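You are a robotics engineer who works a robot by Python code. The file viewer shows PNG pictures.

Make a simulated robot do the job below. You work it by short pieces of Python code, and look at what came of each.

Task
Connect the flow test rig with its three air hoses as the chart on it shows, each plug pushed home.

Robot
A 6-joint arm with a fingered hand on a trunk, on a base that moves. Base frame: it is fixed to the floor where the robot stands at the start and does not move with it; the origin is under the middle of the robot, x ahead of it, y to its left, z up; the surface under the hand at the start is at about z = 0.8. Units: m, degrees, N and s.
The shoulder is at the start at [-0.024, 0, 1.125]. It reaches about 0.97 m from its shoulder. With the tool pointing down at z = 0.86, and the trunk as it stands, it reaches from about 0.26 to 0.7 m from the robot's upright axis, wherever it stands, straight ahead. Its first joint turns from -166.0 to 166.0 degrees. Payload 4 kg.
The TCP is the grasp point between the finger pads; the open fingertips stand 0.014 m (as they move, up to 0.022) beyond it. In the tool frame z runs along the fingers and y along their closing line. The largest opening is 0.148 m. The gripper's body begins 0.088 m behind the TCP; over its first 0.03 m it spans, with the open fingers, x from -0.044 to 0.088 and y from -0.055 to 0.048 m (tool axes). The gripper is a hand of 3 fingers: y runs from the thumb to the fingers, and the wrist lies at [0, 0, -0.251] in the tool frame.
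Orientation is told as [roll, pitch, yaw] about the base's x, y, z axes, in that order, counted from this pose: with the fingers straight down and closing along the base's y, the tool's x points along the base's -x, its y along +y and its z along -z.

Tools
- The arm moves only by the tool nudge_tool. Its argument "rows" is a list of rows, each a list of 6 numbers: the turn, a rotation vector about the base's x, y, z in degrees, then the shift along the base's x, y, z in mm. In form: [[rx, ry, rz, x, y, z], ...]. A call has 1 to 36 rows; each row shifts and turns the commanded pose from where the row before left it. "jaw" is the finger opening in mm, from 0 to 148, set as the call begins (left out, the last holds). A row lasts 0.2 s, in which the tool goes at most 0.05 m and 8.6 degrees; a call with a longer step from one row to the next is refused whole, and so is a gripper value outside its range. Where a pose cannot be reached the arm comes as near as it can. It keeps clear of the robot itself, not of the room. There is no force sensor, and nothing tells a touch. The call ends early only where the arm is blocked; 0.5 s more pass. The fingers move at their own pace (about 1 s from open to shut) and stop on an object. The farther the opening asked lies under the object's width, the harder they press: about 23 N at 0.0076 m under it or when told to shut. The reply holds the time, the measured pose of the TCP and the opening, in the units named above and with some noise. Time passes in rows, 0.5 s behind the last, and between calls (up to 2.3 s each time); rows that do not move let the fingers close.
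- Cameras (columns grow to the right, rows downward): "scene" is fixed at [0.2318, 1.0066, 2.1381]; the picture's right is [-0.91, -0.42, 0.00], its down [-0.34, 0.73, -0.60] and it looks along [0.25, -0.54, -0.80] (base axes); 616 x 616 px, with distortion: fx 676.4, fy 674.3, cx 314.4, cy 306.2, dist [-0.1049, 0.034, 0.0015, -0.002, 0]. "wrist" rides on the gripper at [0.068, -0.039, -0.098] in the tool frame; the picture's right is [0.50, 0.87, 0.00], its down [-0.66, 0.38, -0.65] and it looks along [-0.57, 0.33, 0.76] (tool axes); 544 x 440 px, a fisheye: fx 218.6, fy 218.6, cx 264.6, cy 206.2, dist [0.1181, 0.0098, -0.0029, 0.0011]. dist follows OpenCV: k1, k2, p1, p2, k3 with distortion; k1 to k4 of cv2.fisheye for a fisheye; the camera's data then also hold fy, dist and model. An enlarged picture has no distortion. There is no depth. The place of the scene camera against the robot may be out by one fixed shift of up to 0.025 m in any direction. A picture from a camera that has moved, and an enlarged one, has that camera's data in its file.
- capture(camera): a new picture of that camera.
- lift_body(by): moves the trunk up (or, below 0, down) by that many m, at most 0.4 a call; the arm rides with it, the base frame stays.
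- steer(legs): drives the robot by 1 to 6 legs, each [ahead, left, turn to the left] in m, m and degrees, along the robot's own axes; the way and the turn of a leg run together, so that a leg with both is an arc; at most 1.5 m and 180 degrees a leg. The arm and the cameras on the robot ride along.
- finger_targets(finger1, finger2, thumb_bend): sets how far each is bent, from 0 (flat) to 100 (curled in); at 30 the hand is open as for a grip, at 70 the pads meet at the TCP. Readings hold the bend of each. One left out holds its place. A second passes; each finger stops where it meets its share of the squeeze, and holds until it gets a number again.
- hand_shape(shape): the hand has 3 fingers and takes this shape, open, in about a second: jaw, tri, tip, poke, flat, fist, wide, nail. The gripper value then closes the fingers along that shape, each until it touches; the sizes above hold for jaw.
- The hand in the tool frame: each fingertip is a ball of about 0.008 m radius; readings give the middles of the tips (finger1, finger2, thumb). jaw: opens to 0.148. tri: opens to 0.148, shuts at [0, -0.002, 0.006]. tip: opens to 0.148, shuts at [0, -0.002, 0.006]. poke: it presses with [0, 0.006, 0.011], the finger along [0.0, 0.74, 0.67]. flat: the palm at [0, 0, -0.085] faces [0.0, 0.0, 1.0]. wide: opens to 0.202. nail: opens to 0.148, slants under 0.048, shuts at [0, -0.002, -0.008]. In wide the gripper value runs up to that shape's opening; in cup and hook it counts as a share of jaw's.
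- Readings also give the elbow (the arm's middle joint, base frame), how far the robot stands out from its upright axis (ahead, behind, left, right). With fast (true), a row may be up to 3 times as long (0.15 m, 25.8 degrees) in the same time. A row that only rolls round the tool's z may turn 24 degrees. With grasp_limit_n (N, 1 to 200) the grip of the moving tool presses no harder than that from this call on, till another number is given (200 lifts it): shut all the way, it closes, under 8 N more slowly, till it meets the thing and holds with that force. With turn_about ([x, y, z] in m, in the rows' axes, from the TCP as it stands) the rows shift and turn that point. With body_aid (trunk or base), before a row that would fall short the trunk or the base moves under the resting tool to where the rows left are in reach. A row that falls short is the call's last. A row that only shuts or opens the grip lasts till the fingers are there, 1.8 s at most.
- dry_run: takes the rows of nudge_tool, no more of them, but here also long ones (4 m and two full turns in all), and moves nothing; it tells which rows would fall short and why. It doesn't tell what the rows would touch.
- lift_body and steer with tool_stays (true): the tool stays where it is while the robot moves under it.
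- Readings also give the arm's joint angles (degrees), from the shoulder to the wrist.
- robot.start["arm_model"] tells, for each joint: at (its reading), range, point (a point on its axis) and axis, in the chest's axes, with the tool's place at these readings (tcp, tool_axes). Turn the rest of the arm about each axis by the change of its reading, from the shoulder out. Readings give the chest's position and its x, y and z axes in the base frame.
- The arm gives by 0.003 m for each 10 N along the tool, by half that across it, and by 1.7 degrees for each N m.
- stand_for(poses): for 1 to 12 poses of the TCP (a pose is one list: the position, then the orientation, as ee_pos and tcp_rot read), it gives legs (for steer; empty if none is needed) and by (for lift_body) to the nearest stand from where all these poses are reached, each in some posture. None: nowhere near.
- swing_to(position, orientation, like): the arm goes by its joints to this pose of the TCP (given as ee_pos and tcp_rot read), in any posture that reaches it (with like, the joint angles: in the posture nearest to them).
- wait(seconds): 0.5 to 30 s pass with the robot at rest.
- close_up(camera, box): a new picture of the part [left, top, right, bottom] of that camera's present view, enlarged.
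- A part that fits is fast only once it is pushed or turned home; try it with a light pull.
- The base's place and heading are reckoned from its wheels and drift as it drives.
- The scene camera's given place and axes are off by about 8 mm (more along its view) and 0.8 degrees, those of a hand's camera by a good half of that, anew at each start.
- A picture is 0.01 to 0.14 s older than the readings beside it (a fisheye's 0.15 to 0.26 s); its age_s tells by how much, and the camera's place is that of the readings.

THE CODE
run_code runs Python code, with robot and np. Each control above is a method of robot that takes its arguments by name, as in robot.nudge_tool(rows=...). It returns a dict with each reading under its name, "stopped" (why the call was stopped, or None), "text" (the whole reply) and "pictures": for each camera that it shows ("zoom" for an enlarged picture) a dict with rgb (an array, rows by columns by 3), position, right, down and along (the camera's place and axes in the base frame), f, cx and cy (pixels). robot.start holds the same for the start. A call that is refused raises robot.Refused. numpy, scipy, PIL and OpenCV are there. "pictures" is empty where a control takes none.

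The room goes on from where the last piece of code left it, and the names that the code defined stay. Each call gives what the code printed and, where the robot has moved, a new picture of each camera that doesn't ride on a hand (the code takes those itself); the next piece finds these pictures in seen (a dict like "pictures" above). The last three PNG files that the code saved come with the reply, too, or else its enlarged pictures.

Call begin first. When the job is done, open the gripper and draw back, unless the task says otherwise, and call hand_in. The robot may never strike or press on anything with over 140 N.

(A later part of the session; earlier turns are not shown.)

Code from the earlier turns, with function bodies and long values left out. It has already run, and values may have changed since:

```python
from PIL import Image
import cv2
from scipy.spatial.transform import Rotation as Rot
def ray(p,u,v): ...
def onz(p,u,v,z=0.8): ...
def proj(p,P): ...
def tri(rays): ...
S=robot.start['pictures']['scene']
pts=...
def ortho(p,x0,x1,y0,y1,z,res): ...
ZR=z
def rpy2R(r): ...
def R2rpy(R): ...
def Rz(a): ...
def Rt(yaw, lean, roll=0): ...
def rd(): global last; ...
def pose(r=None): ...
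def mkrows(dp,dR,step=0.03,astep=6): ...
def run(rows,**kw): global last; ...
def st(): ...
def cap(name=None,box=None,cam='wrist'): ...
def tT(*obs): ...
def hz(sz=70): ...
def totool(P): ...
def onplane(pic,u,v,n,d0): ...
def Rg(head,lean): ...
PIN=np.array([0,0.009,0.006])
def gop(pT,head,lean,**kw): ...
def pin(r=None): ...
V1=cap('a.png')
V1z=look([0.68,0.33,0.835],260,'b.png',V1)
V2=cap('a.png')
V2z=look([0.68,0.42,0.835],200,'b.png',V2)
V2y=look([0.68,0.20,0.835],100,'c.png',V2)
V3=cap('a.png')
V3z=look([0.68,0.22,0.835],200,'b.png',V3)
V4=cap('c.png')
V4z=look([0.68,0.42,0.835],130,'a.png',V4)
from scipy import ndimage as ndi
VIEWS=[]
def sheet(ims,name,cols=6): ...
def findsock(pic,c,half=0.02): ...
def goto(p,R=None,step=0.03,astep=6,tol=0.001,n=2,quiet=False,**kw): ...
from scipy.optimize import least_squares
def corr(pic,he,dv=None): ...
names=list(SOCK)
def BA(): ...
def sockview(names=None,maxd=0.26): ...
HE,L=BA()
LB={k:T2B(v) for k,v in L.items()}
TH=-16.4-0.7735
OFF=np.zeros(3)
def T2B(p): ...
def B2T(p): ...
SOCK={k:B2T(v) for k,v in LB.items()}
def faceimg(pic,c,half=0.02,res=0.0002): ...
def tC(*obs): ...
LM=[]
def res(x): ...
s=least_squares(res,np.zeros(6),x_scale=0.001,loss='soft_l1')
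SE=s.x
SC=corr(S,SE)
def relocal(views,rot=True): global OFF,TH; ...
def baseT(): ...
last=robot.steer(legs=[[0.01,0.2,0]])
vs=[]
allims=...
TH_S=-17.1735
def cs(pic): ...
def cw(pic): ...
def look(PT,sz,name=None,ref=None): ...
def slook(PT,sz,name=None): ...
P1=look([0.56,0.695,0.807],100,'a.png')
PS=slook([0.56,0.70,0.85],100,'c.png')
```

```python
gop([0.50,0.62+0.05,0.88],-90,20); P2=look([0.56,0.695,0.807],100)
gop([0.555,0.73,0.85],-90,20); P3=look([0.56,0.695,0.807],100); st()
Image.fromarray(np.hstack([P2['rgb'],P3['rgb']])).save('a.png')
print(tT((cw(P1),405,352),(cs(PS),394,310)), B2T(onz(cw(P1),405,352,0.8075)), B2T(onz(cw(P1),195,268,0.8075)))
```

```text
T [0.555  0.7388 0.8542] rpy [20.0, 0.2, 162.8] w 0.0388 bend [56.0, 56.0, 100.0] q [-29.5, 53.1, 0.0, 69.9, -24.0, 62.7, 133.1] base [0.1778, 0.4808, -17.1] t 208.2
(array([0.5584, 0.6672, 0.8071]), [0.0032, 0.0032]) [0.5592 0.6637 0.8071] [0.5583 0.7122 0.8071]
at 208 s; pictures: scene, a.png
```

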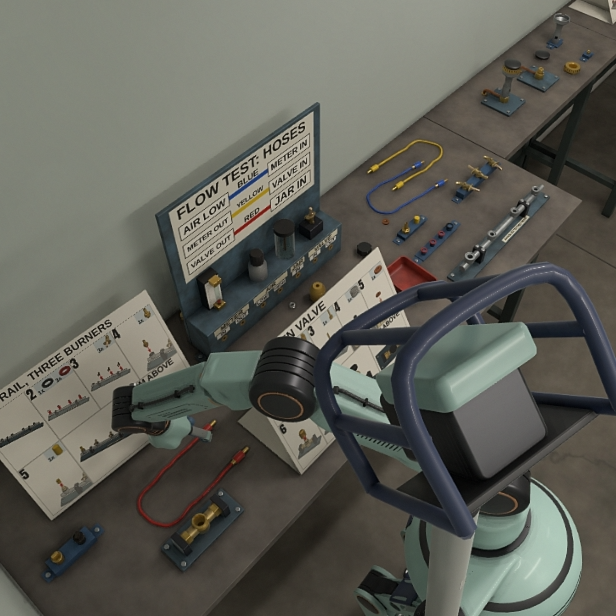

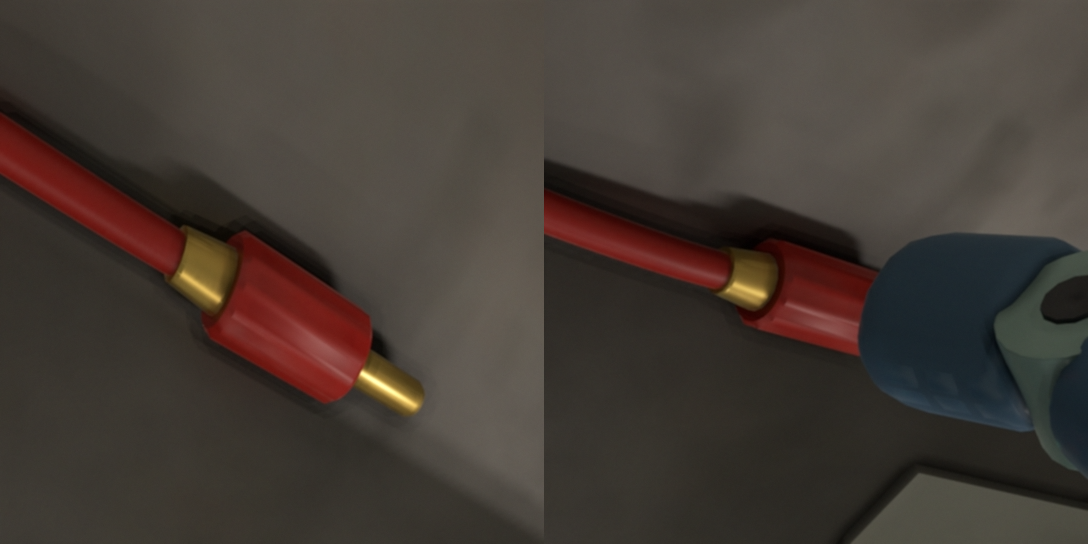

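```python
DIM=dict(Lb=0.024,Rb=0.0075,ch=0.001,Ls=0.017,rs=0.003,tr=0.0015,Lf=0.008,rf1=0.005,rf2=0.0037)
ANG=np.linspace(0,2*np.pi,72,endpoint=False)
def axis(h,pit):
    h,pit=np.radians([h,pit]); return np.array([np.cos(h)*np.cos(pit),np.sin(h)*np.cos(pit),np.sin(pit)])
def parts(c,h,pit,D):
    a=axis(h,pit); e1=np.cross([0,0,1.],a); e1/=np.linalg.norm(e1); e2=np.cross(a,e1)
    ring=np.outer(np.cos(ANG),e1)+np.outer(np.sin(ANG),e2)
    def mk(pr): return np.vstack([c+s*a+r*ring for s,r in pr])@Rz(TH).T+OFF
    t=D['tr']
    return dict(body=mk([(0,D['Rb']-D['ch']),(-D['ch'],D['Rb']),(-D['Lb']+D['ch'],D['Rb']),(-D['Lb'],D['Rb']-D['ch'])]),
        stem=mk([(0,D['rs'])]+[(D['Ls']-t+t*np.sin(q),D['rs']-t+t*np.cos(q)) for q in np.linspace(0,np.pi/2,4)]),
        fer=mk([(-D['Lb'],D['rf1']),(-D['Lb']-D['Lf'],D['rf2'])]))
def pj(p,P):
    P=P-p['position']; z=P@p['along']
    return np.stack([p['f']*(P@p['right'])/z+p['cx'],p['f']*(P@p['down'])/z+p['cy']],1)
def score(rgb,col):
    f=cv2.GaussianBlur(rgb.astype(np.float32),(0,0),0.7); R,G,B=f[...,0],f[...,1],f[...,2]; s=R+G+B+40
    return {'red':(R-G)/s,'gold':(G-B)/s,'yellow':(G-B)/s,'blue':(B-G)/s}[col]
def hull(uv): return cv2.convexHull(uv.astype(np.float32))[:,0]
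def samples(H,step=5):
    out=[];cen=H.mean(0);acc=0
    for i in range(len(H)):
        a,b=H[i],H[(i+1)%len(H)]; l=np.linalg.norm(b-a)
        if l<1e-6: continue
        t=(b-a)/l; n=np.array([t[1],-t[0]]); n=n if n@(a-cen)>0 else -n
        while acc<l: out.append((a+t*acc,n)); acc+=step
        acc-=l
    return out
def edges(pic,c,h,pit,D,col,w,mask=None,use=('body','stem','fer')):
    PP={k:hull(pj(pic,v)) for k,v in parts(c,h,pit,D).items()}; E=[]
    a2=np.diff(pj(pic,np.array([T2B(c),T2B(c+0.01*axis(h,pit))])),axis=0)[0]; a2/=np.linalg.norm(a2)
    for k in use:
        sc=score(pic['rgb'],col if k=='body' else 'gold'); ts=np.arange(-w,w+.01,0.5)
        for q,n in samples(PP[k]):
            if any(cv2.pointPolygonTest(PP[j].reshape(-1,1,2),(float(q[0]),float(q[1])),True)>-3 for j in PP if j!=k): continue
            if k=='fer' and n@a2<-0.5: continue
            if not(w+2<q[0]<pic['rgb'].shape[1]-w-2 and w+2<q[1]<pic['rgb'].shape[0]-w-2): continue
            if mask is not None and mask[int(q[1]),int(q[0])]: continue
            pr=ndi.map_coordinates(sc,[q[1]+ts*n[1],q[0]+ts*n[0]],order=1); g=-(pr[4:]-pr[:-4]); i=int(np.argmax(g))
            if g[i]<0.025 or i==0 or i==len(g)-1: continue
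            d=0.5*(g[i-1]-g[i+1])/(g[i-1]-2*g[i]+g[i+1]-1e-9)
            E.append((k,q+n*(ts[i+2]+d*0.5),n))
    return E
def eres(pic,E,c,h,pit,D):
    PP={k:pj(pic,v) for k,v in parts(c,h,pit,D).items()}
    return np.array([e@n-(PP[k]@n).max() for k,e,n in E])
def draw(pic,c,h,pit,D,E=()):
    im=pic['rgb'].copy()
    for k,v in parts(c,h,pit,D).items(): cv2.polylines(im,[np.round(hull(pj(pic,v))*16).astype(np.int32)],True,(0,255,255),1,cv2.LINE_AA,4)
    for k,e,n in E: cv2.circle(im,(int(round(e[0])),int(round(e[1]))),1,(255,0,255),-1)
    return im
def polymask(polys,shape=(544,544)):
    m=np.zeros(shape,np.uint8)
    for p in polys: cv2.fillPoly(m,[np.array(p,np.int32)],1)
    return m>0
pics=[P1,P2,P3]; masks=[None,None,polymask([[(305,200),(544,200),(544,450),(305,450)]])]
dk=['Lb','Rb','ch','Ls','rs','tr','Lf','rf1','rf2']
x=np.r_[0.5588,0.680,0.8075,-90,0,[DIM[k] for k in dk],np.zeros(18)]
def un(x): return x[:3],x[3],x[4],dict(zip(dk,x[5:14])),x[14:].reshape(3,6)
for w in (22,12,6,4,3):
    c,h,pit,D,dv=un(x); Es=[edges(corr(p,HE,d),c,h,pit,D,'red',w,m) for p,d,m in zip(pics,dv,masks)]
    def res(x):
        c,h,pit,D,dv=un(x)
        return np.r_[np.concatenate([eres(corr(p,HE,d),E,c,h,pit,D) for p,d,E in zip(pics,dv,Es)])/(w/4),(dv/np.array([.0007]*3+[.002]*3)).ravel(),(x[5:14]-[DIM[k] for k in dk])/0.001]
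    s=least_squares(res,x,x_scale=np.r_[[.001]*3,1,1,[.001]*27],loss='soft_l1'); x=s.x
c,h,pit,D,dv=un(x); print(c,h,pit,{k:round(v*1000,2) for k,v in D.items()},dv*1000)
Image.fromarray(np.hstack([draw(corr(p,HE,d),c,h,pit,D,E) for p,d,E in zip(pics,dv,Es)])).save('a.png')
```

```text
[0.5597 0.6801 0.809 ] -89.11972902134134 -1.102024931552971 {'Lb': np.float64(25.77), 'Rb': np.float64(7.52), 'ch': np.float64(1.53), 'Ls': np.float64(16.12), 'rs': np.float64(2.92), 'tr': np.float64(2.29), 'Lf': np.float64(7.66), 'rf1': np.float64(4.99), 'rf2': np.float64(3.76)} [[-0.35   -0.2706 -0.1839 -0.1196  0.241   3.5499]
 [-0.1168  0.1544 -0.7159  1.0275 -0.1669 -0.7505]
 [ 0.4729  0.0908  0.902  -1.1122  0.3074 -1.2714]]
at 208 s; pictures: a.png
```

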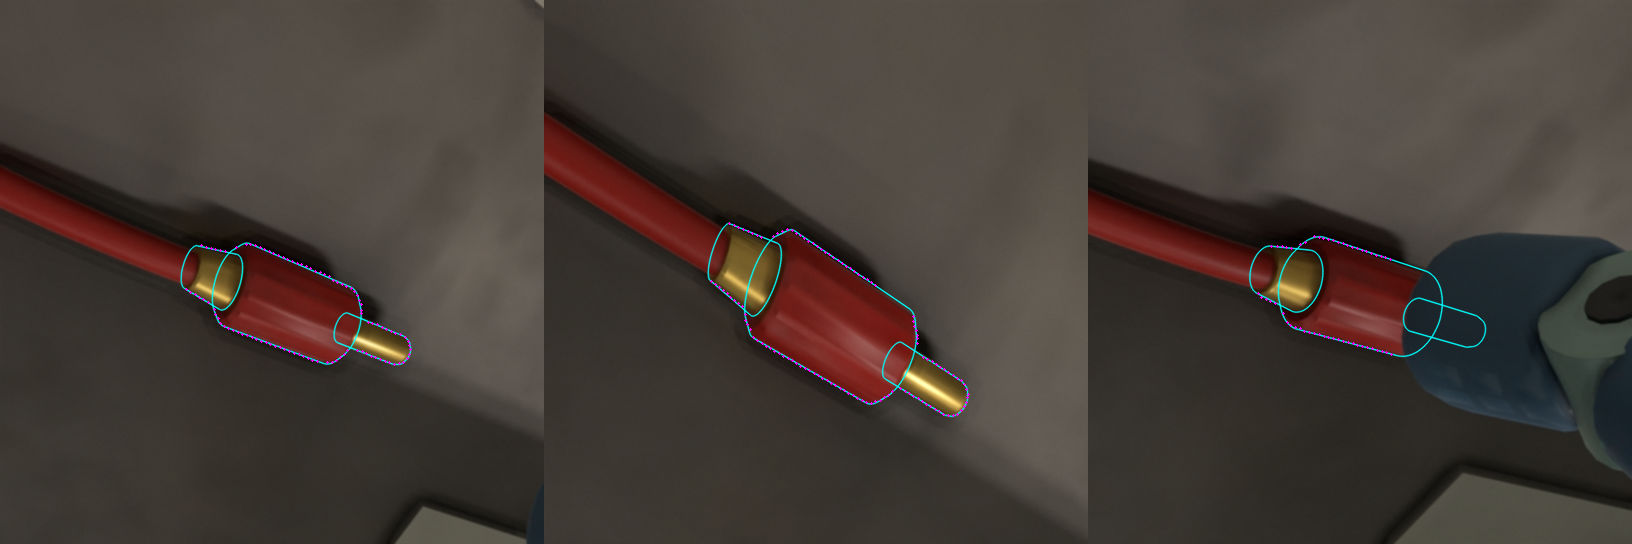

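```python
DIM=dict(Lb=0.0259,Rb=0.00755,ch=0.0015,Ls=0.0161,rs=0.00294,tr=0.0023,Lf=0.0077,rf1=0.005,rf2=0.00378)
def fitplug(pics,x0,col,masks=None,ws=(20,10,5,3),prior=None,name='a.png',use=('body','stem','fer')):
    # pics: corrected pictures from ONE camera pose (or several, taken as exact)
    x=np.array(x0,float); masks=masks or [None]*len(pics)
    for w in ws:
        Es=[edges(p,x[:3],x[3],x[4],DIM,col,w,m,use) for p,m in zip(pics,masks)]
        def res(x):
            r=np.concatenate([eres(p,E,x[:3],x[3],x[4],DIM) for p,E in zip(pics,Es)])/(w/4)
            return r if prior is None else np.r_[r,prior(x)]
        s=least_squares(res,x,x_scale=[.001]*3+[1,1],loss='cauchy'); x=s.x
    C=np.sqrt(np.diag(np.linalg.pinv(s.jac.T@s.jac)))
    print('fit',x,'sd',C,'n',len(s.fun),'med',np.median(abs(s.fun))*w/4)
    if name: Image.fromarray(np.hstack([draw(p,x[:3],x[3],x[4],DIM,E) for p,E in zip(pics,Es)])).save(name)
    return x
def fing(**kw):
    global last
    last=robot.finger_targets(**kw); print('fing',last['bend'],last['fingertips'][:2],last['stopped'])
c0=np.array([0.5597,0.6801,0.808]); h0=-89.1
pt=c0-0.0175*axis(h0,0)
fing(finger1=59,finger2=59)
gop(pt+[0,0,0.03],h0,20); gop(pt+[0,0,0.008],h0,20,step=0.01); print(pin())
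G1=look(pt,90); x=fitplug([cw(G1)],[*c0,h0,0],'red',name=None,ws=(10,5,3),prior=lambda x:[(x[2]-0.808)/0.0002,x[4]/0.3])
Image.fromarray(draw(cw(G1),x[:3],x[3],x[4],DIM)).save('a.png')
print('plug pinch pt',x[:3]-0.0175*axis(x[3],0),'hand',pin())
slook(pt+[0,0,0.02],90,'b.png');
```

```text
fing [59.0, 59.0, 99.0] [[0.0252, 0.0144, 0.0061], [-0.0249, 0.0142, 0.0066]] None
[0.5574 0.6988 0.8165]
fit [  0.559    0.6781   0.8085 -88.8576   0.0733] sd [0.0001 0.0002 0.0002 0.1223 0.1765] n 123 med 0.35607712125923285
plug pinch pt [0.5586 0.6956 0.8085] hand [0.5574 0.6988 0.8165]
at 214 s; pictures: scene, a.png, b.png
```

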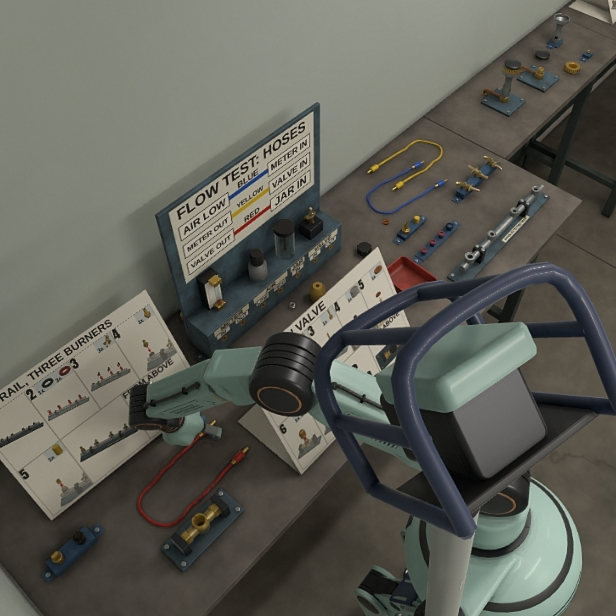

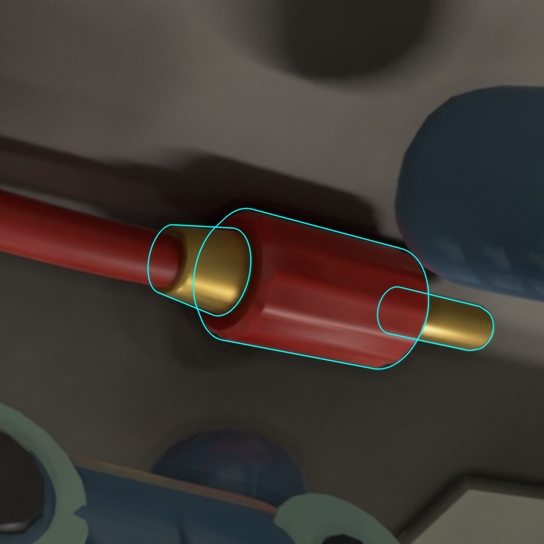

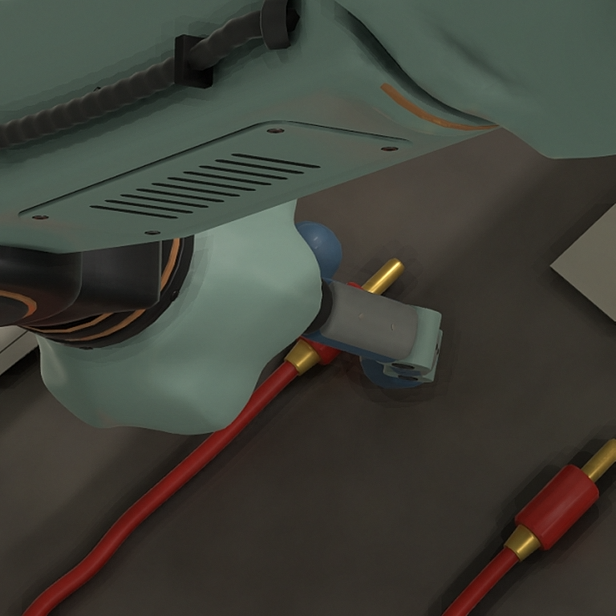

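```python
Ms=[];Ps=[]
for v in VIEWS+vs:
    p,R=pose(v['read']); c=v['ref']; Rc=np.stack([c['right'],c['down'],c['along']],1)
    Ms.append(R.T@Rc); Ps.append(R.T@(c['position']-p))
MR=Rot.from_matrix(Ms).mean().as_matrix(); MP=np.mean(Ps,0); print(MR,MP,np.std(Ps,0))
MP=np.array([0.0678,-0.0391,-0.098])
def toolof(raw):
    Rc=Rot.from_matrix(np.stack([raw['right'],raw['down'],raw['along']],1)).as_matrix()
    R=Rc@MR.T; return raw['position']-R@MP,R
def pinof(raw):
    p,R=toolof(raw); return B2T(p+R@PIN)
def mv(dT,step=0.01,**kw):
    ok=run(mkrows(Rz(TH)@np.array(dT,float),np.eye(3),step),**kw); rd(); return ok
d=x[:3]-0.0175*axis(x[3],0)-pinof(G1); d[2]=0.8083-0.5*(pinof(G1)[2]+pin()[2]); print(pinof(G1),d)
mv(d,0.004); print(pin())
G2=look(pt,90); x=fitplug([cw(G2)],x,'red',name=None,ws=(10,5,3),masks=[None]); print(x[:3]-0.0175*axis(x[3],0)-pinof(G2))
fing(finger1=71,finger2=71); rd(); print(last['bend'],last['fingertips'])
G3=look(pt,90)
Image.fromarray(np.hstack([G2['rgb'],G3['rgb']])).save('a.png')
slook(pt+[0,0,0.0],60,'b.png');
```

```text
[[ 0.4998 -0.6553 -0.5663]
 [ 0.8661  0.3784  0.3266]
 [ 0.0002 -0.6537  0.7567]] [ 0.0676 -0.0393 -0.098 ] [0.0008 0.0009 0.0011]
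[0.5583 0.6974 0.8171] [ 0.0003 -0.0018 -0.0085]
[0.5568 0.6972 0.8089]
fit [  0.5549   0.676    0.8043 -88.815    0.0672] sd [0.0002 0.0002 0.0002 0.6821 0.7945] n 92 med 0.3149890119329939
[-0.0028 -0.0023 -0.0033]
fing [63.0, 62.0, 100.0] [[0.0169, 0.0102, 0.008], [-0.0159, 0.0101, 0.01]] None
[63.0, 62.0, 100.0] [[0.0169, 0.0102, 0.008], [-0.0159, 0.0101, 0.01], [0.0003, 0.0278, -0.0379]]
at 217 s; pictures: scene, a.png, b.png
```

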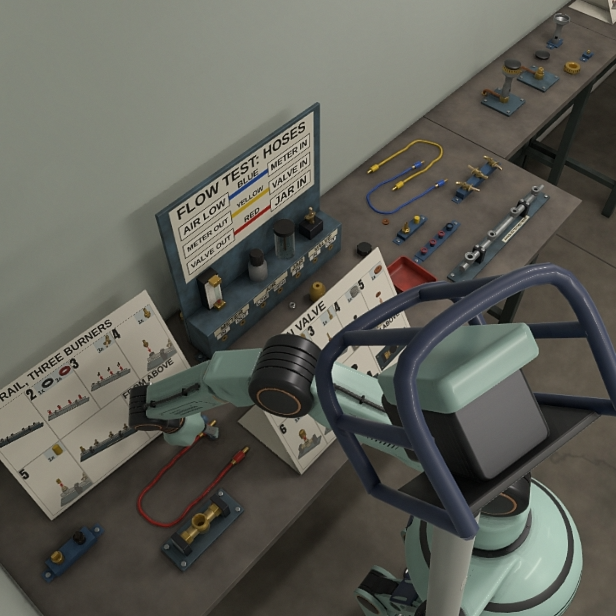

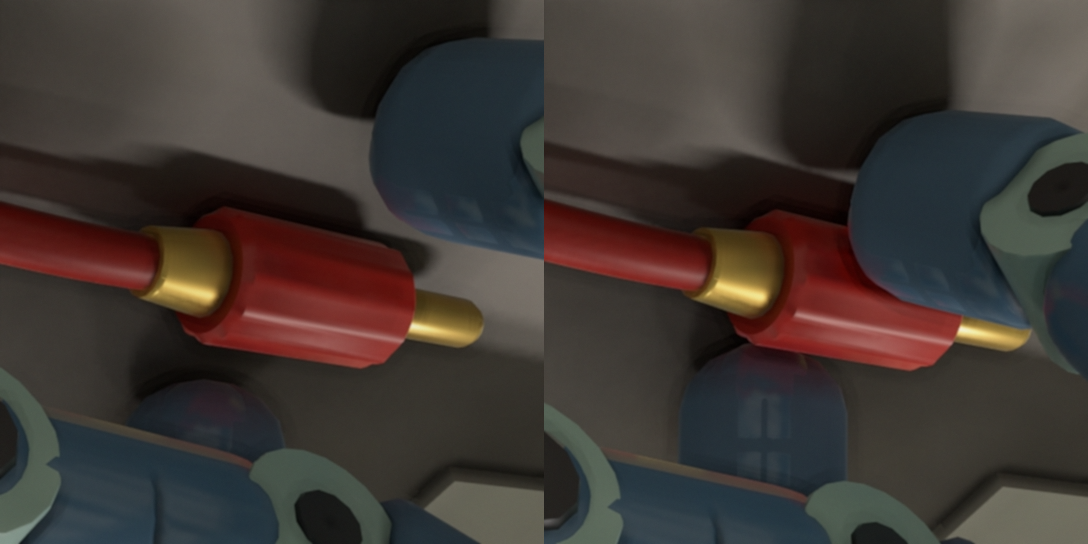

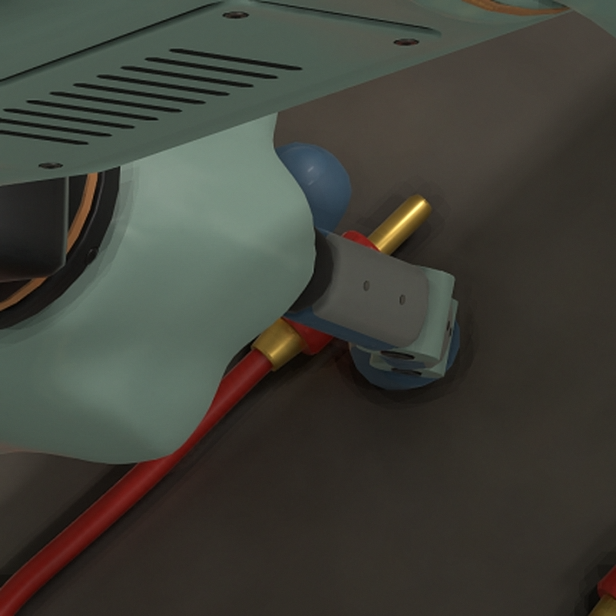

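```python
mv([0,0.005,0.04],0.005); print(last['bend'],last['fingertips'],pin())
G4=look(pin(),90,'a.png'); slook(pin(),60,'b.png');
```

```text
[63.0, 68.0, 100.0] [[0.0169, 0.0102, 0.008], [-0.0088, 0.0026, 0.0087], [0.0003, 0.0278, -0.0379]] [0.5579 0.7007 0.8482]
at 220 s; pictures: scene, a.png, b.png
```

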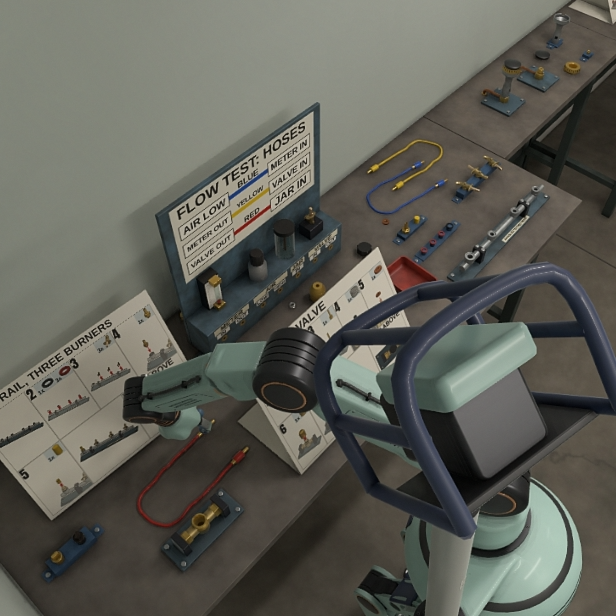

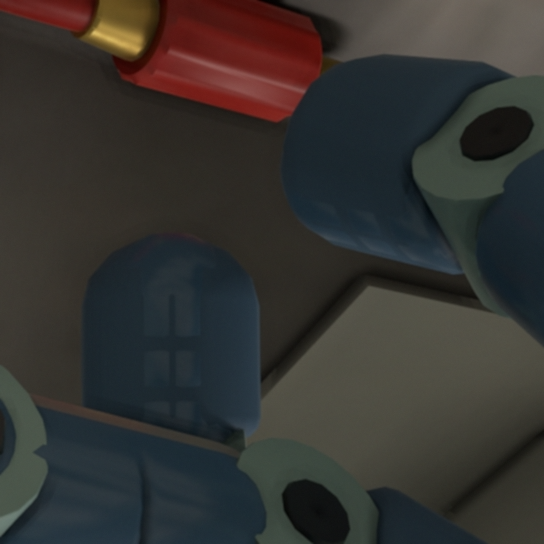

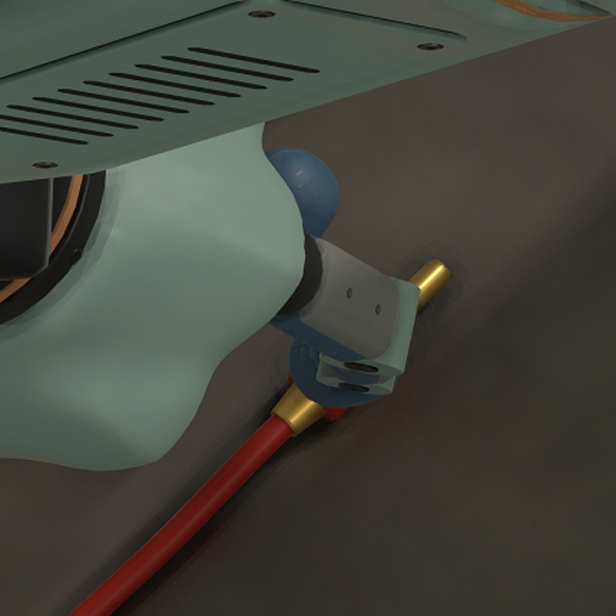

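```python
ims=[]
for G,m in ((G1,polymask([[(390,80),(544,80),(544,300),(440,285),(390,230)]])),(G2,polymask([[(365,30),(544,30),(544,260),(400,235),(365,180)]]))):
  for z0 in (0.803,0.809):
    o,dv_=ray(cw(G),*pj(cw(G),T2B([0.5585,0.678,0.808])[None])[0]); c=B2T(o+dv_*(z0-o[2])/dv_[2])
    xx=fitplug([cw(G)],[*c,-89,0],'red',masks=[m],name=None,ws=(20,12,6,4,3))
    print('rel',xx[:3]-0.0175*axis(xx[3],0)-pinof(G),pinof(G))
  ims.append(draw(cw(G),xx[:3],xx[3],xx[4],DIM,edges(cw(G),xx[:3],xx[3],xx[4],DIM,'red',3,m)))
Image.fromarray(np.hstack(ims)).save('a.png')
```

```text
fit [  0.5573   0.6756   0.8066 -87.9393   0.6622] sd [0.0002 0.0003 0.0002 0.1977 0.1889] n 132 med 0.5724760750497779
rel [-0.0016 -0.0043 -0.0104] [0.5583 0.6974 0.8171]
fit [  0.5573   0.6755   0.8065 -87.8574   0.7317] sd [0.0001 0.0002 0.0002 0.1781 0.1494] n 133 med 0.5823089917769835
rel [-0.0017 -0.0044 -0.0105] [0.5583 0.6974 0.8171]
fit [  0.5567   0.6774   0.806  -88.006    0.2571] sd [0.0002 0.0002 0.0002 0.1578 0.2059] n 116 med 0.4902684275451606
rel [-0.0012 -0.001  -0.0016] [0.5574 0.6958 0.8075]
fit [  0.5567   0.6773   0.806  -88.0996   0.1276] sd [0.0002 0.0003 0.0002 0.1984 0.171 ] n 117 med 0.5150226948703676
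rel [-0.0012 -0.001  -0.0016] [0.5574 0.6958 0.8075]
at 220 s; pictures: a.png
```

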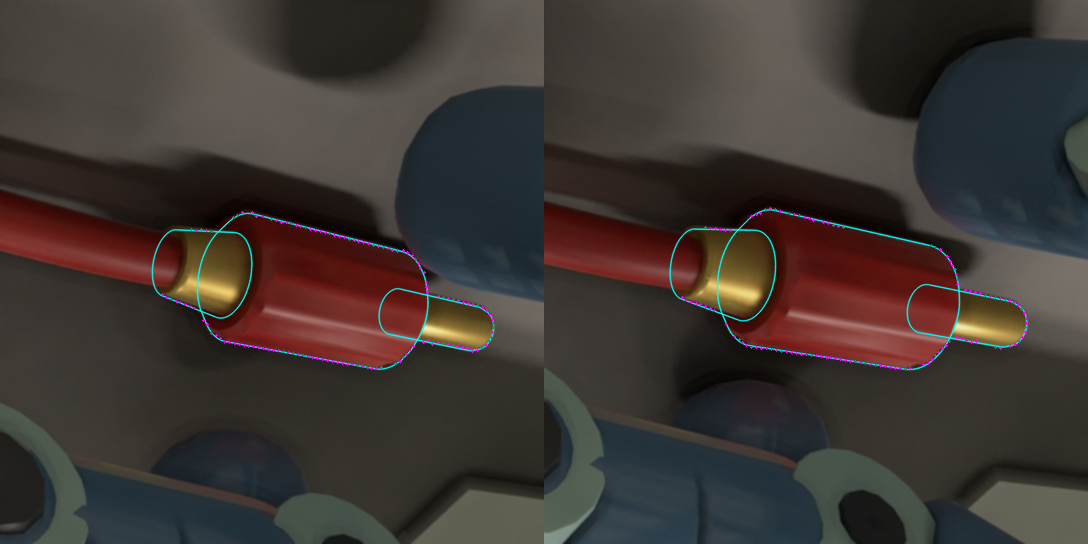

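```python
for b in (59,61,63,64,65,66,67,68,69,71,74,59):
    fing(finger1=b,finger2=b)
print(last['text'])
```

```text
fing [59.0, 59.0, 100.0] [[0.024, 0.0143, 0.0059], [-0.0237, 0.0146, 0.007]] None
fing [61.0, 61.0, 99.0] [[0.0213, 0.0119, 0.0064], [-0.0219, 0.0124, 0.0058]] None
fing [63.0, 63.0, 100.0] [[0.0177, 0.0095, 0.0064], [-0.0187, 0.0106, 0.0055]] None
fing [64.0, 64.0, 100.0] [[0.0157, 0.0091, 0.0051], [-0.0172, 0.0099, 0.0056]] None
fing [65.0, 65.0, 99.0] [[0.0152, 0.0075, 0.0058], [-0.0156, 0.0087, 0.0053]] None
fing [66.0, 66.0, 100.0] [[0.0128, 0.0068, 0.0054], [-0.0132, 0.0066, 0.0062]] None
fing [67.0, 67.0, 100.0] [[0.0114, 0.007, 0.0063], [-0.0125, 0.0074, 0.0058]] None
fing [68.0, 68.0, 100.0] [[0.0103, 0.0048, 0.006], [-0.0099, 0.0068, 0.0059]] None
fing [69.0, 69.0, 100.0] [[0.0088, 0.0053, 0.0063], [-0.0083, 0.0051, 0.006]] None
fing [70.0, 70.0, 100.0] [[0.0069, 0.0048, 0.0051], [-0.0068, 0.0035, 0.0047]] None
fing [72.0, 72.0, 100.0] [[0.0061, 0.0021, 0.0042], [-0.0052, 0.0007, 0.0038]] None
fing [59.0, 59.0, 100.0] [[0.0243, 0.014, 0.006], [-0.0243, 0.0141, 0.0059]] None
time: 232.5
ee_pos: [0.742, 0.5139, 0.851]
tcp_rot: [20.1, -0.3, 163.7]
gripper_width: 0.0397
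shape: fingers
bend: [59.0, 59.0, 100.0]
fingertips: [[0.0243, 0.014, 0.006], [-0.0243, 0.0141, 0.0059], [-0.0009, 0.0272, -0.0415]]
joint angles: [-27.2, 51.9, 0.0, 73.1, -24.8, 60.3, 131.0]
elbow: [0.4902, 0.5363, 1.2888]
trunk travel left (down, up): [-0.275, 0.042]
robot x, y, heading: [0.1778, 0.4808, -17.1]
stands out: [0.623, 0.278, 0.35, 0.26]
chest position: [0.1259, 0.4961, 1.1284]
chest axes: [[0.9479, -0.29, -0.1322], [0.2925, 0.9563, 0.0], [0.1264, -0.0387, 0.9912]]
at 232 s; pictures: scene
```

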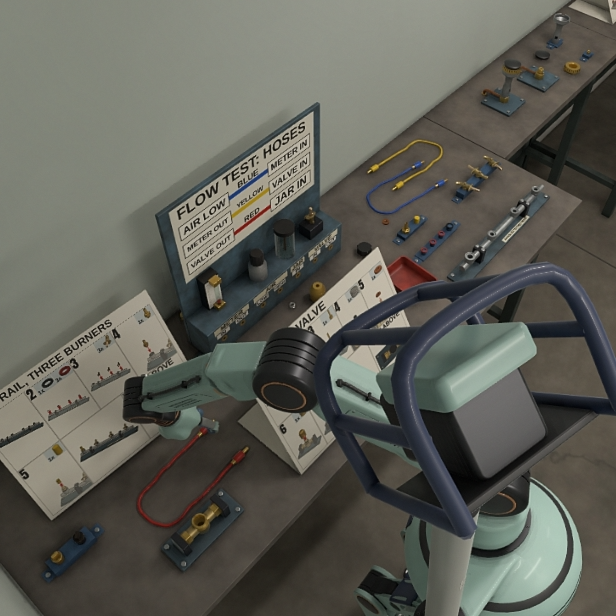

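```python
def plugfix(raw,x0,col,mask=None,z=0.8075,name=None,ws=(20,12,6,4,3)):
    # plug lying on table: z and pitch fixed
    p=cw(raw) if raw['position'][2]<1.9 else cs(raw); x=np.array([x0[0],x0[1],x0[3]],float)
    for w in ws:
        E=edges(p,np.array([x[0],x[1],z]),x[2],0,DIM,col,w,mask)
        s=least_squares(lambda x:eres(p,E,np.array([x[0],x[1],z]),x[2],0,DIM)/max(w/4,1.5),x,x_scale=[.001,.001,1],loss='soft_l1'); x=s.x
    c=np.array([x[0],x[1],z])
    if name: Image.fromarray(draw(p,c,x[2],0,DIM,E)).save(name)
    print('plug',c,x[2],'n',len(E),'med',np.median(abs(s.fun))*1.5,'mean',np.mean(s.fun)*1.5)
    return np.r_[c,x[2],0]
mv([0,0,-0.028]); G=look([0.558,0.69,0.807],90)
x=plugfix(G,[0.558,0.677,0,-88],'red',name='a.png')
d=x[:3]-0.0165*axis(x[3],0)-pinof(G); d[2]=0.8065-0.5*(pinof(G)[2]+pin()[2]); print(pinof(G),pin(),d)
mv(d,0.004); print(pin(),last['fingertips'])
ims=[]
for b in (61,63,64,65,66,68):
    fing(finger1=b,finger2=b); print(pin()); ims.append(cv2.resize(look([0.558,0.69,0.807],90)['rgb'],(408,408)))
sheet(ims,'b.png',3)
```

```text
plug [0.5564 0.6787 0.8075] -81.37068758270773 n 15 med 0.41696500922566315 mean 0.017341781443534876
[0.557  0.7009 0.8186] [0.5554 0.7026 0.8198] [-0.0031 -0.0058 -0.0127]
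[0.5537 0.6952 0.8079] [[0.0247, 0.0136, 0.0065], [-0.0239, 0.0141, 0.0053], [-0.0003, 0.0269, -0.0392]]
fing [60.0, 61.0, 100.0] [[0.0227, 0.0116, 0.0052], [-0.0205, 0.0132, 0.0064]] None
[0.554  0.6952 0.8083]
fing [64.0, 62.0, 100.0] [[0.016, 0.0096, 0.006], [-0.0183, 0.0118, 0.0063]] None
[0.5546 0.6948 0.808 ]
fing [64.0, 59.0, 100.0] [[0.0116, 0.0168, 0.006], [-0.0187, 0.0209, 0.0087]] None
[0.555  0.6949 0.8086]
fing [65.0, 62.0, 100.0] [[0.0093, 0.0158, 0.0071], [-0.019, 0.0118, 0.0057]] None
[0.555  0.6944 0.8083]
fing [64.0, 71.0, 100.0] [[0.0102, 0.0167, 0.0066], [-0.01, 0.0013, 0.0028]] None
[0.555  0.6945 0.8081]
fing [67.0, 71.0, 100.0] [[0.0121, 0.0064, 0.0063], [-0.0077, 0.0024, 0.0047]] None
[0.5544 0.6974 0.8113]
at 244 s; pictures: scene, a.png, b.png
```

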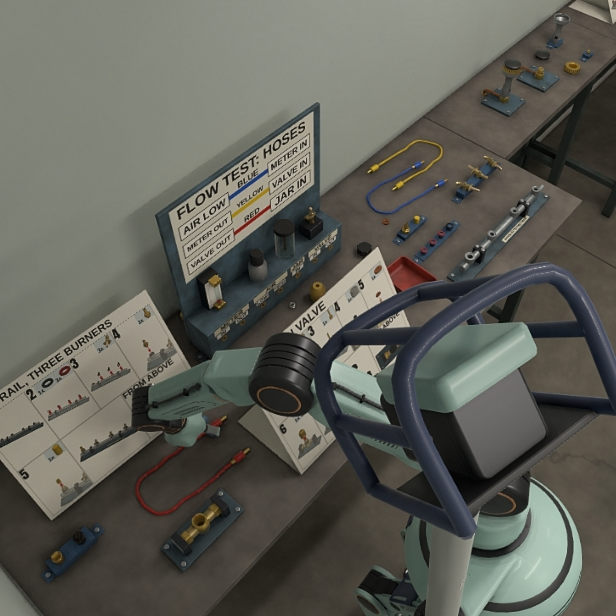

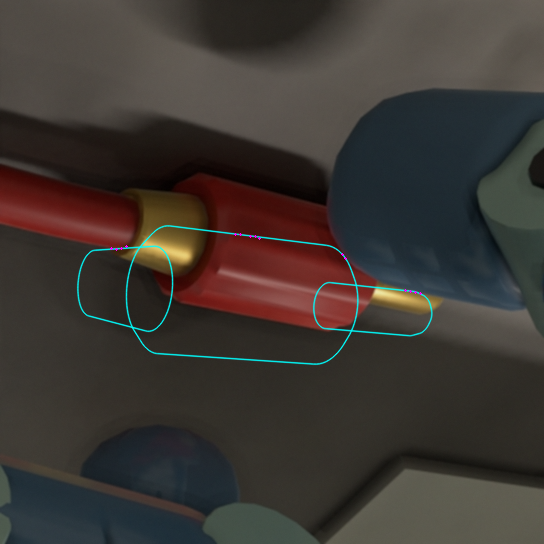

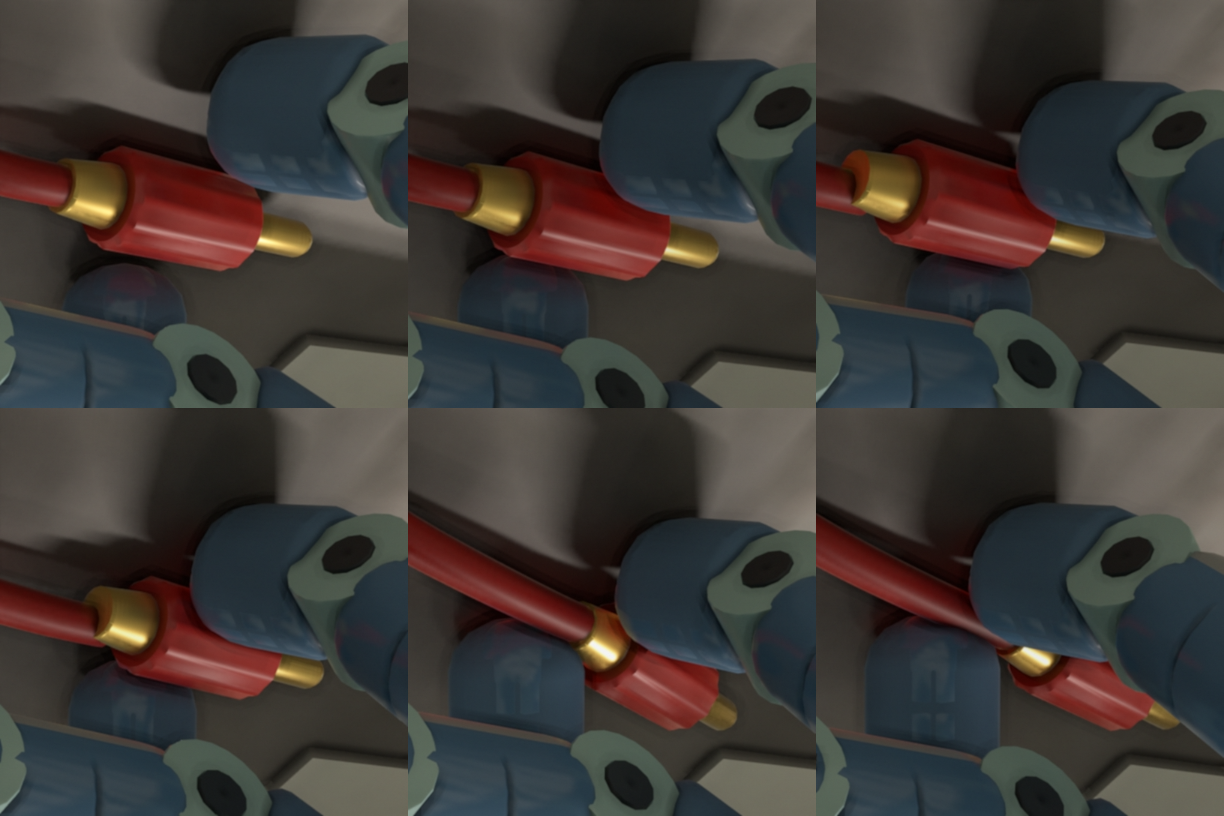

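```python
fing(finger1=58,finger2=58); mv([0,0,0.03]); fing(finger1=63,finger2=63)
gop([0.515,0.72,0.835],-90,20); gop([0.515,0.72,0.814],-90,20,step=0.005)
z=pin()[2]; ims=[]
for i in range(12):
    mv([0,0,-0.0012]); z-=0.0012; G=look(pin()+[0,0,-0.004],90)
    print(round(z,4),pin(),pinof(G),last['fingertips'][:2],last['tcp_rot']); ims.append(cv2.resize(G['rgb'],(300,300)))
mv([0,0,0.03]); sheet(ims,'a.png',4)
```

```text
fing [57.0, 56.0, 100.0] [[0.0267, 0.0174, 0.005], [-0.0299, 0.0185, 0.006]] None
fing [63.0, 63.0, 100.0] [[0.0194, 0.0109, 0.0057], [-0.0182, 0.0098, 0.006]] None
0.8129 [0.5149 0.7196 0.8121] [0.5162 0.7191 0.8125] [[0.0194, 0.0109, 0.0057], [-0.0182, 0.0098, 0.006]] [20.1, 0.1, 162.7]
0.8117 [0.5158 0.7204 0.8113] [0.5169 0.7198 0.8112] [[0.0194, 0.0109, 0.0057], [-0.0182, 0.0098, 0.006]] [20.1, 0.1, 162.7]
0.8105 [0.5156 0.7219 0.8099] [0.5171 0.7199 0.81  ] [[0.0194, 0.0109, 0.0057], [-0.0182, 0.0098, 0.006]] [20.1, 0.1, 162.7]
0.8093 [0.5154 0.7205 0.8087] [0.5165 0.7192 0.8092] [[0.0175, 0.0107, 0.0061], [-0.0176, 0.0096, 0.0064]] [20.1, 0.2, 162.7]
0.8081 [0.5148 0.7206 0.8086] [0.5171 0.7198 0.8083] [[0.0203, 0.0138, 0.0062], [-0.0173, 0.0107, 0.0063]] [20.1, 0.1, 162.7]
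0.8069 [0.5157 0.7208 0.809 ] [0.5171 0.7199 0.8081] [[0.0202, 0.0131, 0.0067], [-0.0173, 0.0107, 0.0063]] [20.2, 0.1, 162.7]
0.8057 [0.5159 0.721  0.8092] [0.5173 0.7201 0.8083] [[0.0124, 0.0052, 0.0035], [-0.0173, 0.0107, 0.0063]] [20.2, 0.1, 162.7]
0.8045 [0.5154 0.7205 0.8099] [0.5168 0.7202 0.8087] [[0.0104, 0.0, 0.0012], [-0.0177, 0.01, 0.0059]] [20.2, -0.1, 162.8]
0.8033 [0.5145 0.7201 0.8095] [0.5151 0.7201 0.8103] [[0.0285, 0.0167, 0.0093], [-0.0166, 0.0101, 0.0062]] [20.3, -0.1, 162.8]
0.8021 [0.5156 0.7209 0.8092] [0.5168 0.7207 0.8095] [[0.0267, 0.018, 0.0075], [-0.018, 0.0117, 0.0047]] [20.6, 0.8, 162.8]
0.8009 [0.5146 0.7208 0.8094] [0.5156 0.7201 0.8099] [[0.0291, 0.0169, 0.009], [-0.0167, 0.0113, 0.0059]] [20.5, 0.0, 162.6]
0.7997 [0.5144 0.7216 0.8086] [0.5165 0.72   0.8094] [[0.0278, 0.0185, 0.0081], [-0.0175, 0.0119, 0.0051]] [20.6, 0.6, 162.9]
at 269 s; pictures: scene, a.png
```

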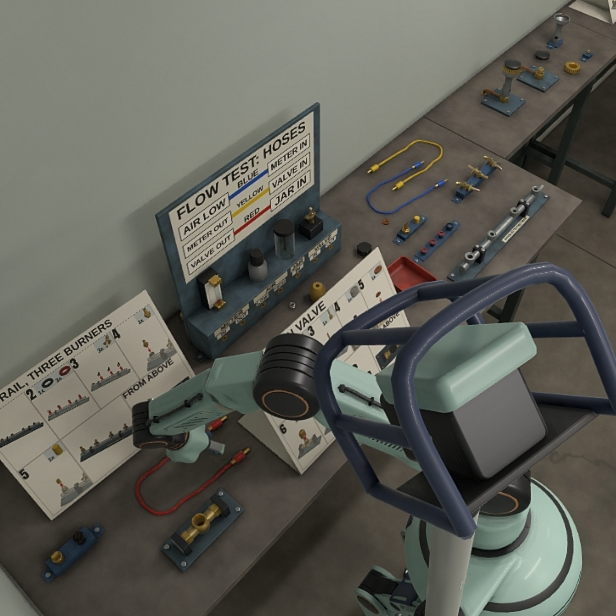

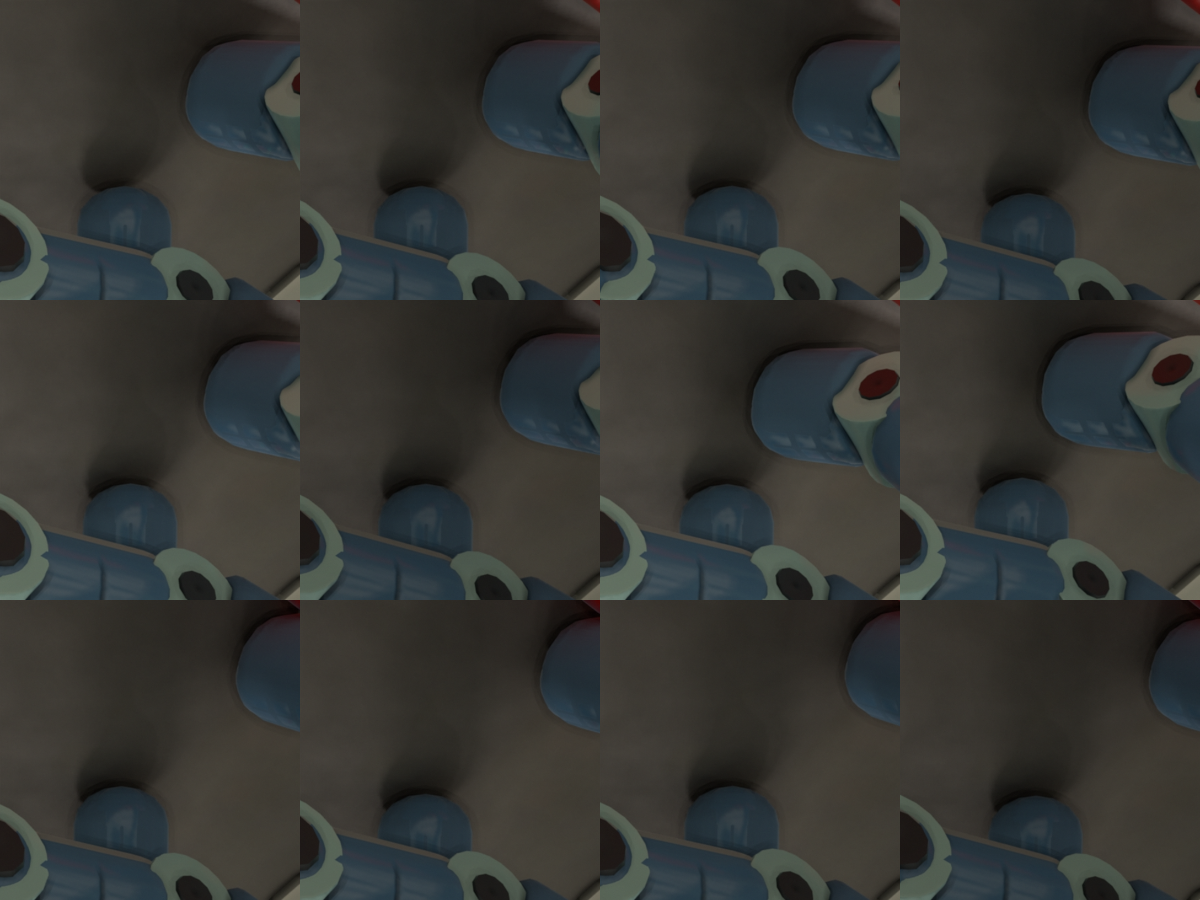

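```python
fing(finger1=58,finger2=58)
gop([0.555,0.69,0.86],-90,20); G=look([0.56,0.66,0.807],120,'a.png'); cap('b.png'); print(pinof(G))
```

```text
fing [57.0, 57.0, 99.0] [[0.0275, 0.0151, 0.0067], [-0.0289, 0.0163, 0.0058]] None
[0.5554 0.6881 0.8592]
at 272 s; pictures: scene, a.png, b.png
```

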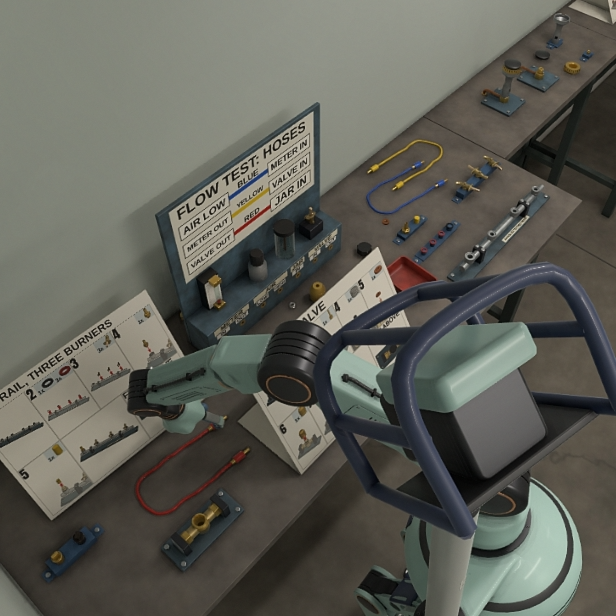

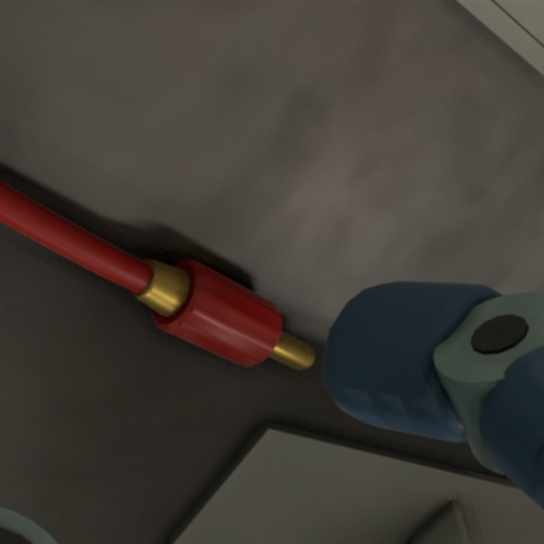

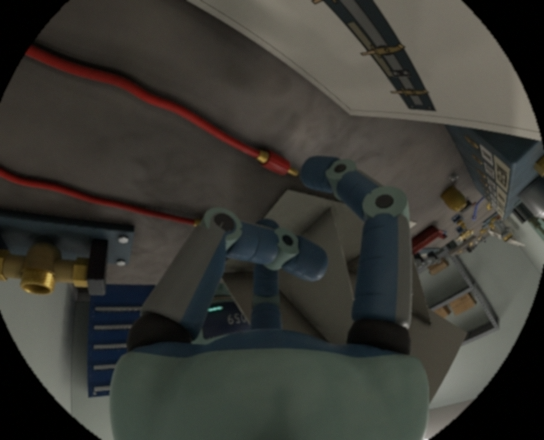

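```python
ZP=0.808
def fmask(pic,col='red',dil=5):
    f=cv2.GaussianBlur(pic['rgb'].astype(np.float32),(0,0),1.2); R,G,B=f[...,0],f[...,1],f[...,2]; s=R+G+B+20
    m=((B-R)/s>0.07)|((G-R)/s>0.05)
    if col=='blue': m&=ndi.binary_erosion((B-G)/s<0.13,iterations=3); m=ndi.binary_opening(m,iterations=3)
    return ndi.binary_dilation(m,iterations=dil)
def init2(raw,tip,rear,z=ZP):
    p=cw(raw) if raw['position'][2]<1.9 else cs(raw)
    a=B2T(onz(p,*tip,z)); b=B2T(onz(p,*rear,z)); d=(a-b)/np.linalg.norm(a-b)
    h=np.degrees(np.arctan2(d[1],d[0])); c=0.5*((a-d*0.0155)+(b+d*0.0336)); print('len',np.linalg.norm(a-b))
    return np.r_[c,h,0]
x=plugfix(G,init2(G,(308,360),(145,277)),'red',fmask(G),ZP)
PD=0.0165
def approach(x,col,zp=0.8112,lean=20,pd=None,b=59):
    pd=pd or PD
    fing(finger1=b,finger2=b)
    pt=x[:3]-pd*axis(x[3],0)
    gop([pt[0],pt[1],0.835],x[3],lean,step=0.02); gop([pt[0],pt[1],0.819],x[3],lean,step=0.005)
    G=look(pt+0.005*axis(x[3],0),90); x=plugfix(G,x,col,fmask(G,col),ZP,name='a.png')
    d=x[:3]-pd*axis(x[3],0)-pinof(G); d[2]=zp-0.5*(pinof(G)[2]+pin()[2]); print('corr',d)
    mv(d,0.004); G=look(pin(),90); print('pin',pin(),pinof(G))
    return x,G
x,G=approach(x,'red')
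ims=[G['rgb']]
fing(finger1=70,finger2=70); ims.append(look(pin(),90)['rgb'])
rd(); print(last['fingertips'],pin())
mv([0,0,0.006],0.002); print(last['fingertips'],pin()); ims.append(look(pin(),90)['rgb'])
mv([0,0,0.02],0.004); print(last['fingertips'],pin()); ims.append(look(pin(),90)['rgb'])
sheet(ims,'b.png',2)
```

```text
len 0.04918135628375345
plug [0.55   0.6541 0.808 ] -98.05384835311453 n 75 med 0.6199008320718917 mean -0.19155754863245195
fing [59.0, 59.0, 100.0] [[0.0249, 0.0136, 0.006], [-0.025, 0.0143, 0.0061]] None
plug [0.55   0.6534 0.808 ] -97.50041967458363 n 140 med 0.6082982740652056 mean -0.024561625179362313
corr [-0.0014  0.0001 -0.0079]
pin [0.5515 0.6712 0.8101] [0.5531 0.671  0.8119]
fing [66.0, 66.0, 100.0] [[0.0117, 0.0047, 0.0093], [-0.0135, 0.0056, 0.0085]] None
[[0.0117, 0.0047, 0.0093], [-0.0135, 0.0056, 0.0085], [0.0003, 0.0274, -0.0379]] [0.551  0.6717 0.8141]
[[0.0124, 0.0039, 0.008], [-0.0129, 0.0043, 0.0074], [0.0003, 0.0274, -0.0379]] [0.5498 0.6717 0.8177]
[[0.0124, 0.0039, 0.008], [-0.0129, 0.0043, 0.0074], [0.0003, 0.0274, -0.0379]] [0.5493 0.6716 0.8348]
at 285 s; pictures: scene, a.png, b.png
```

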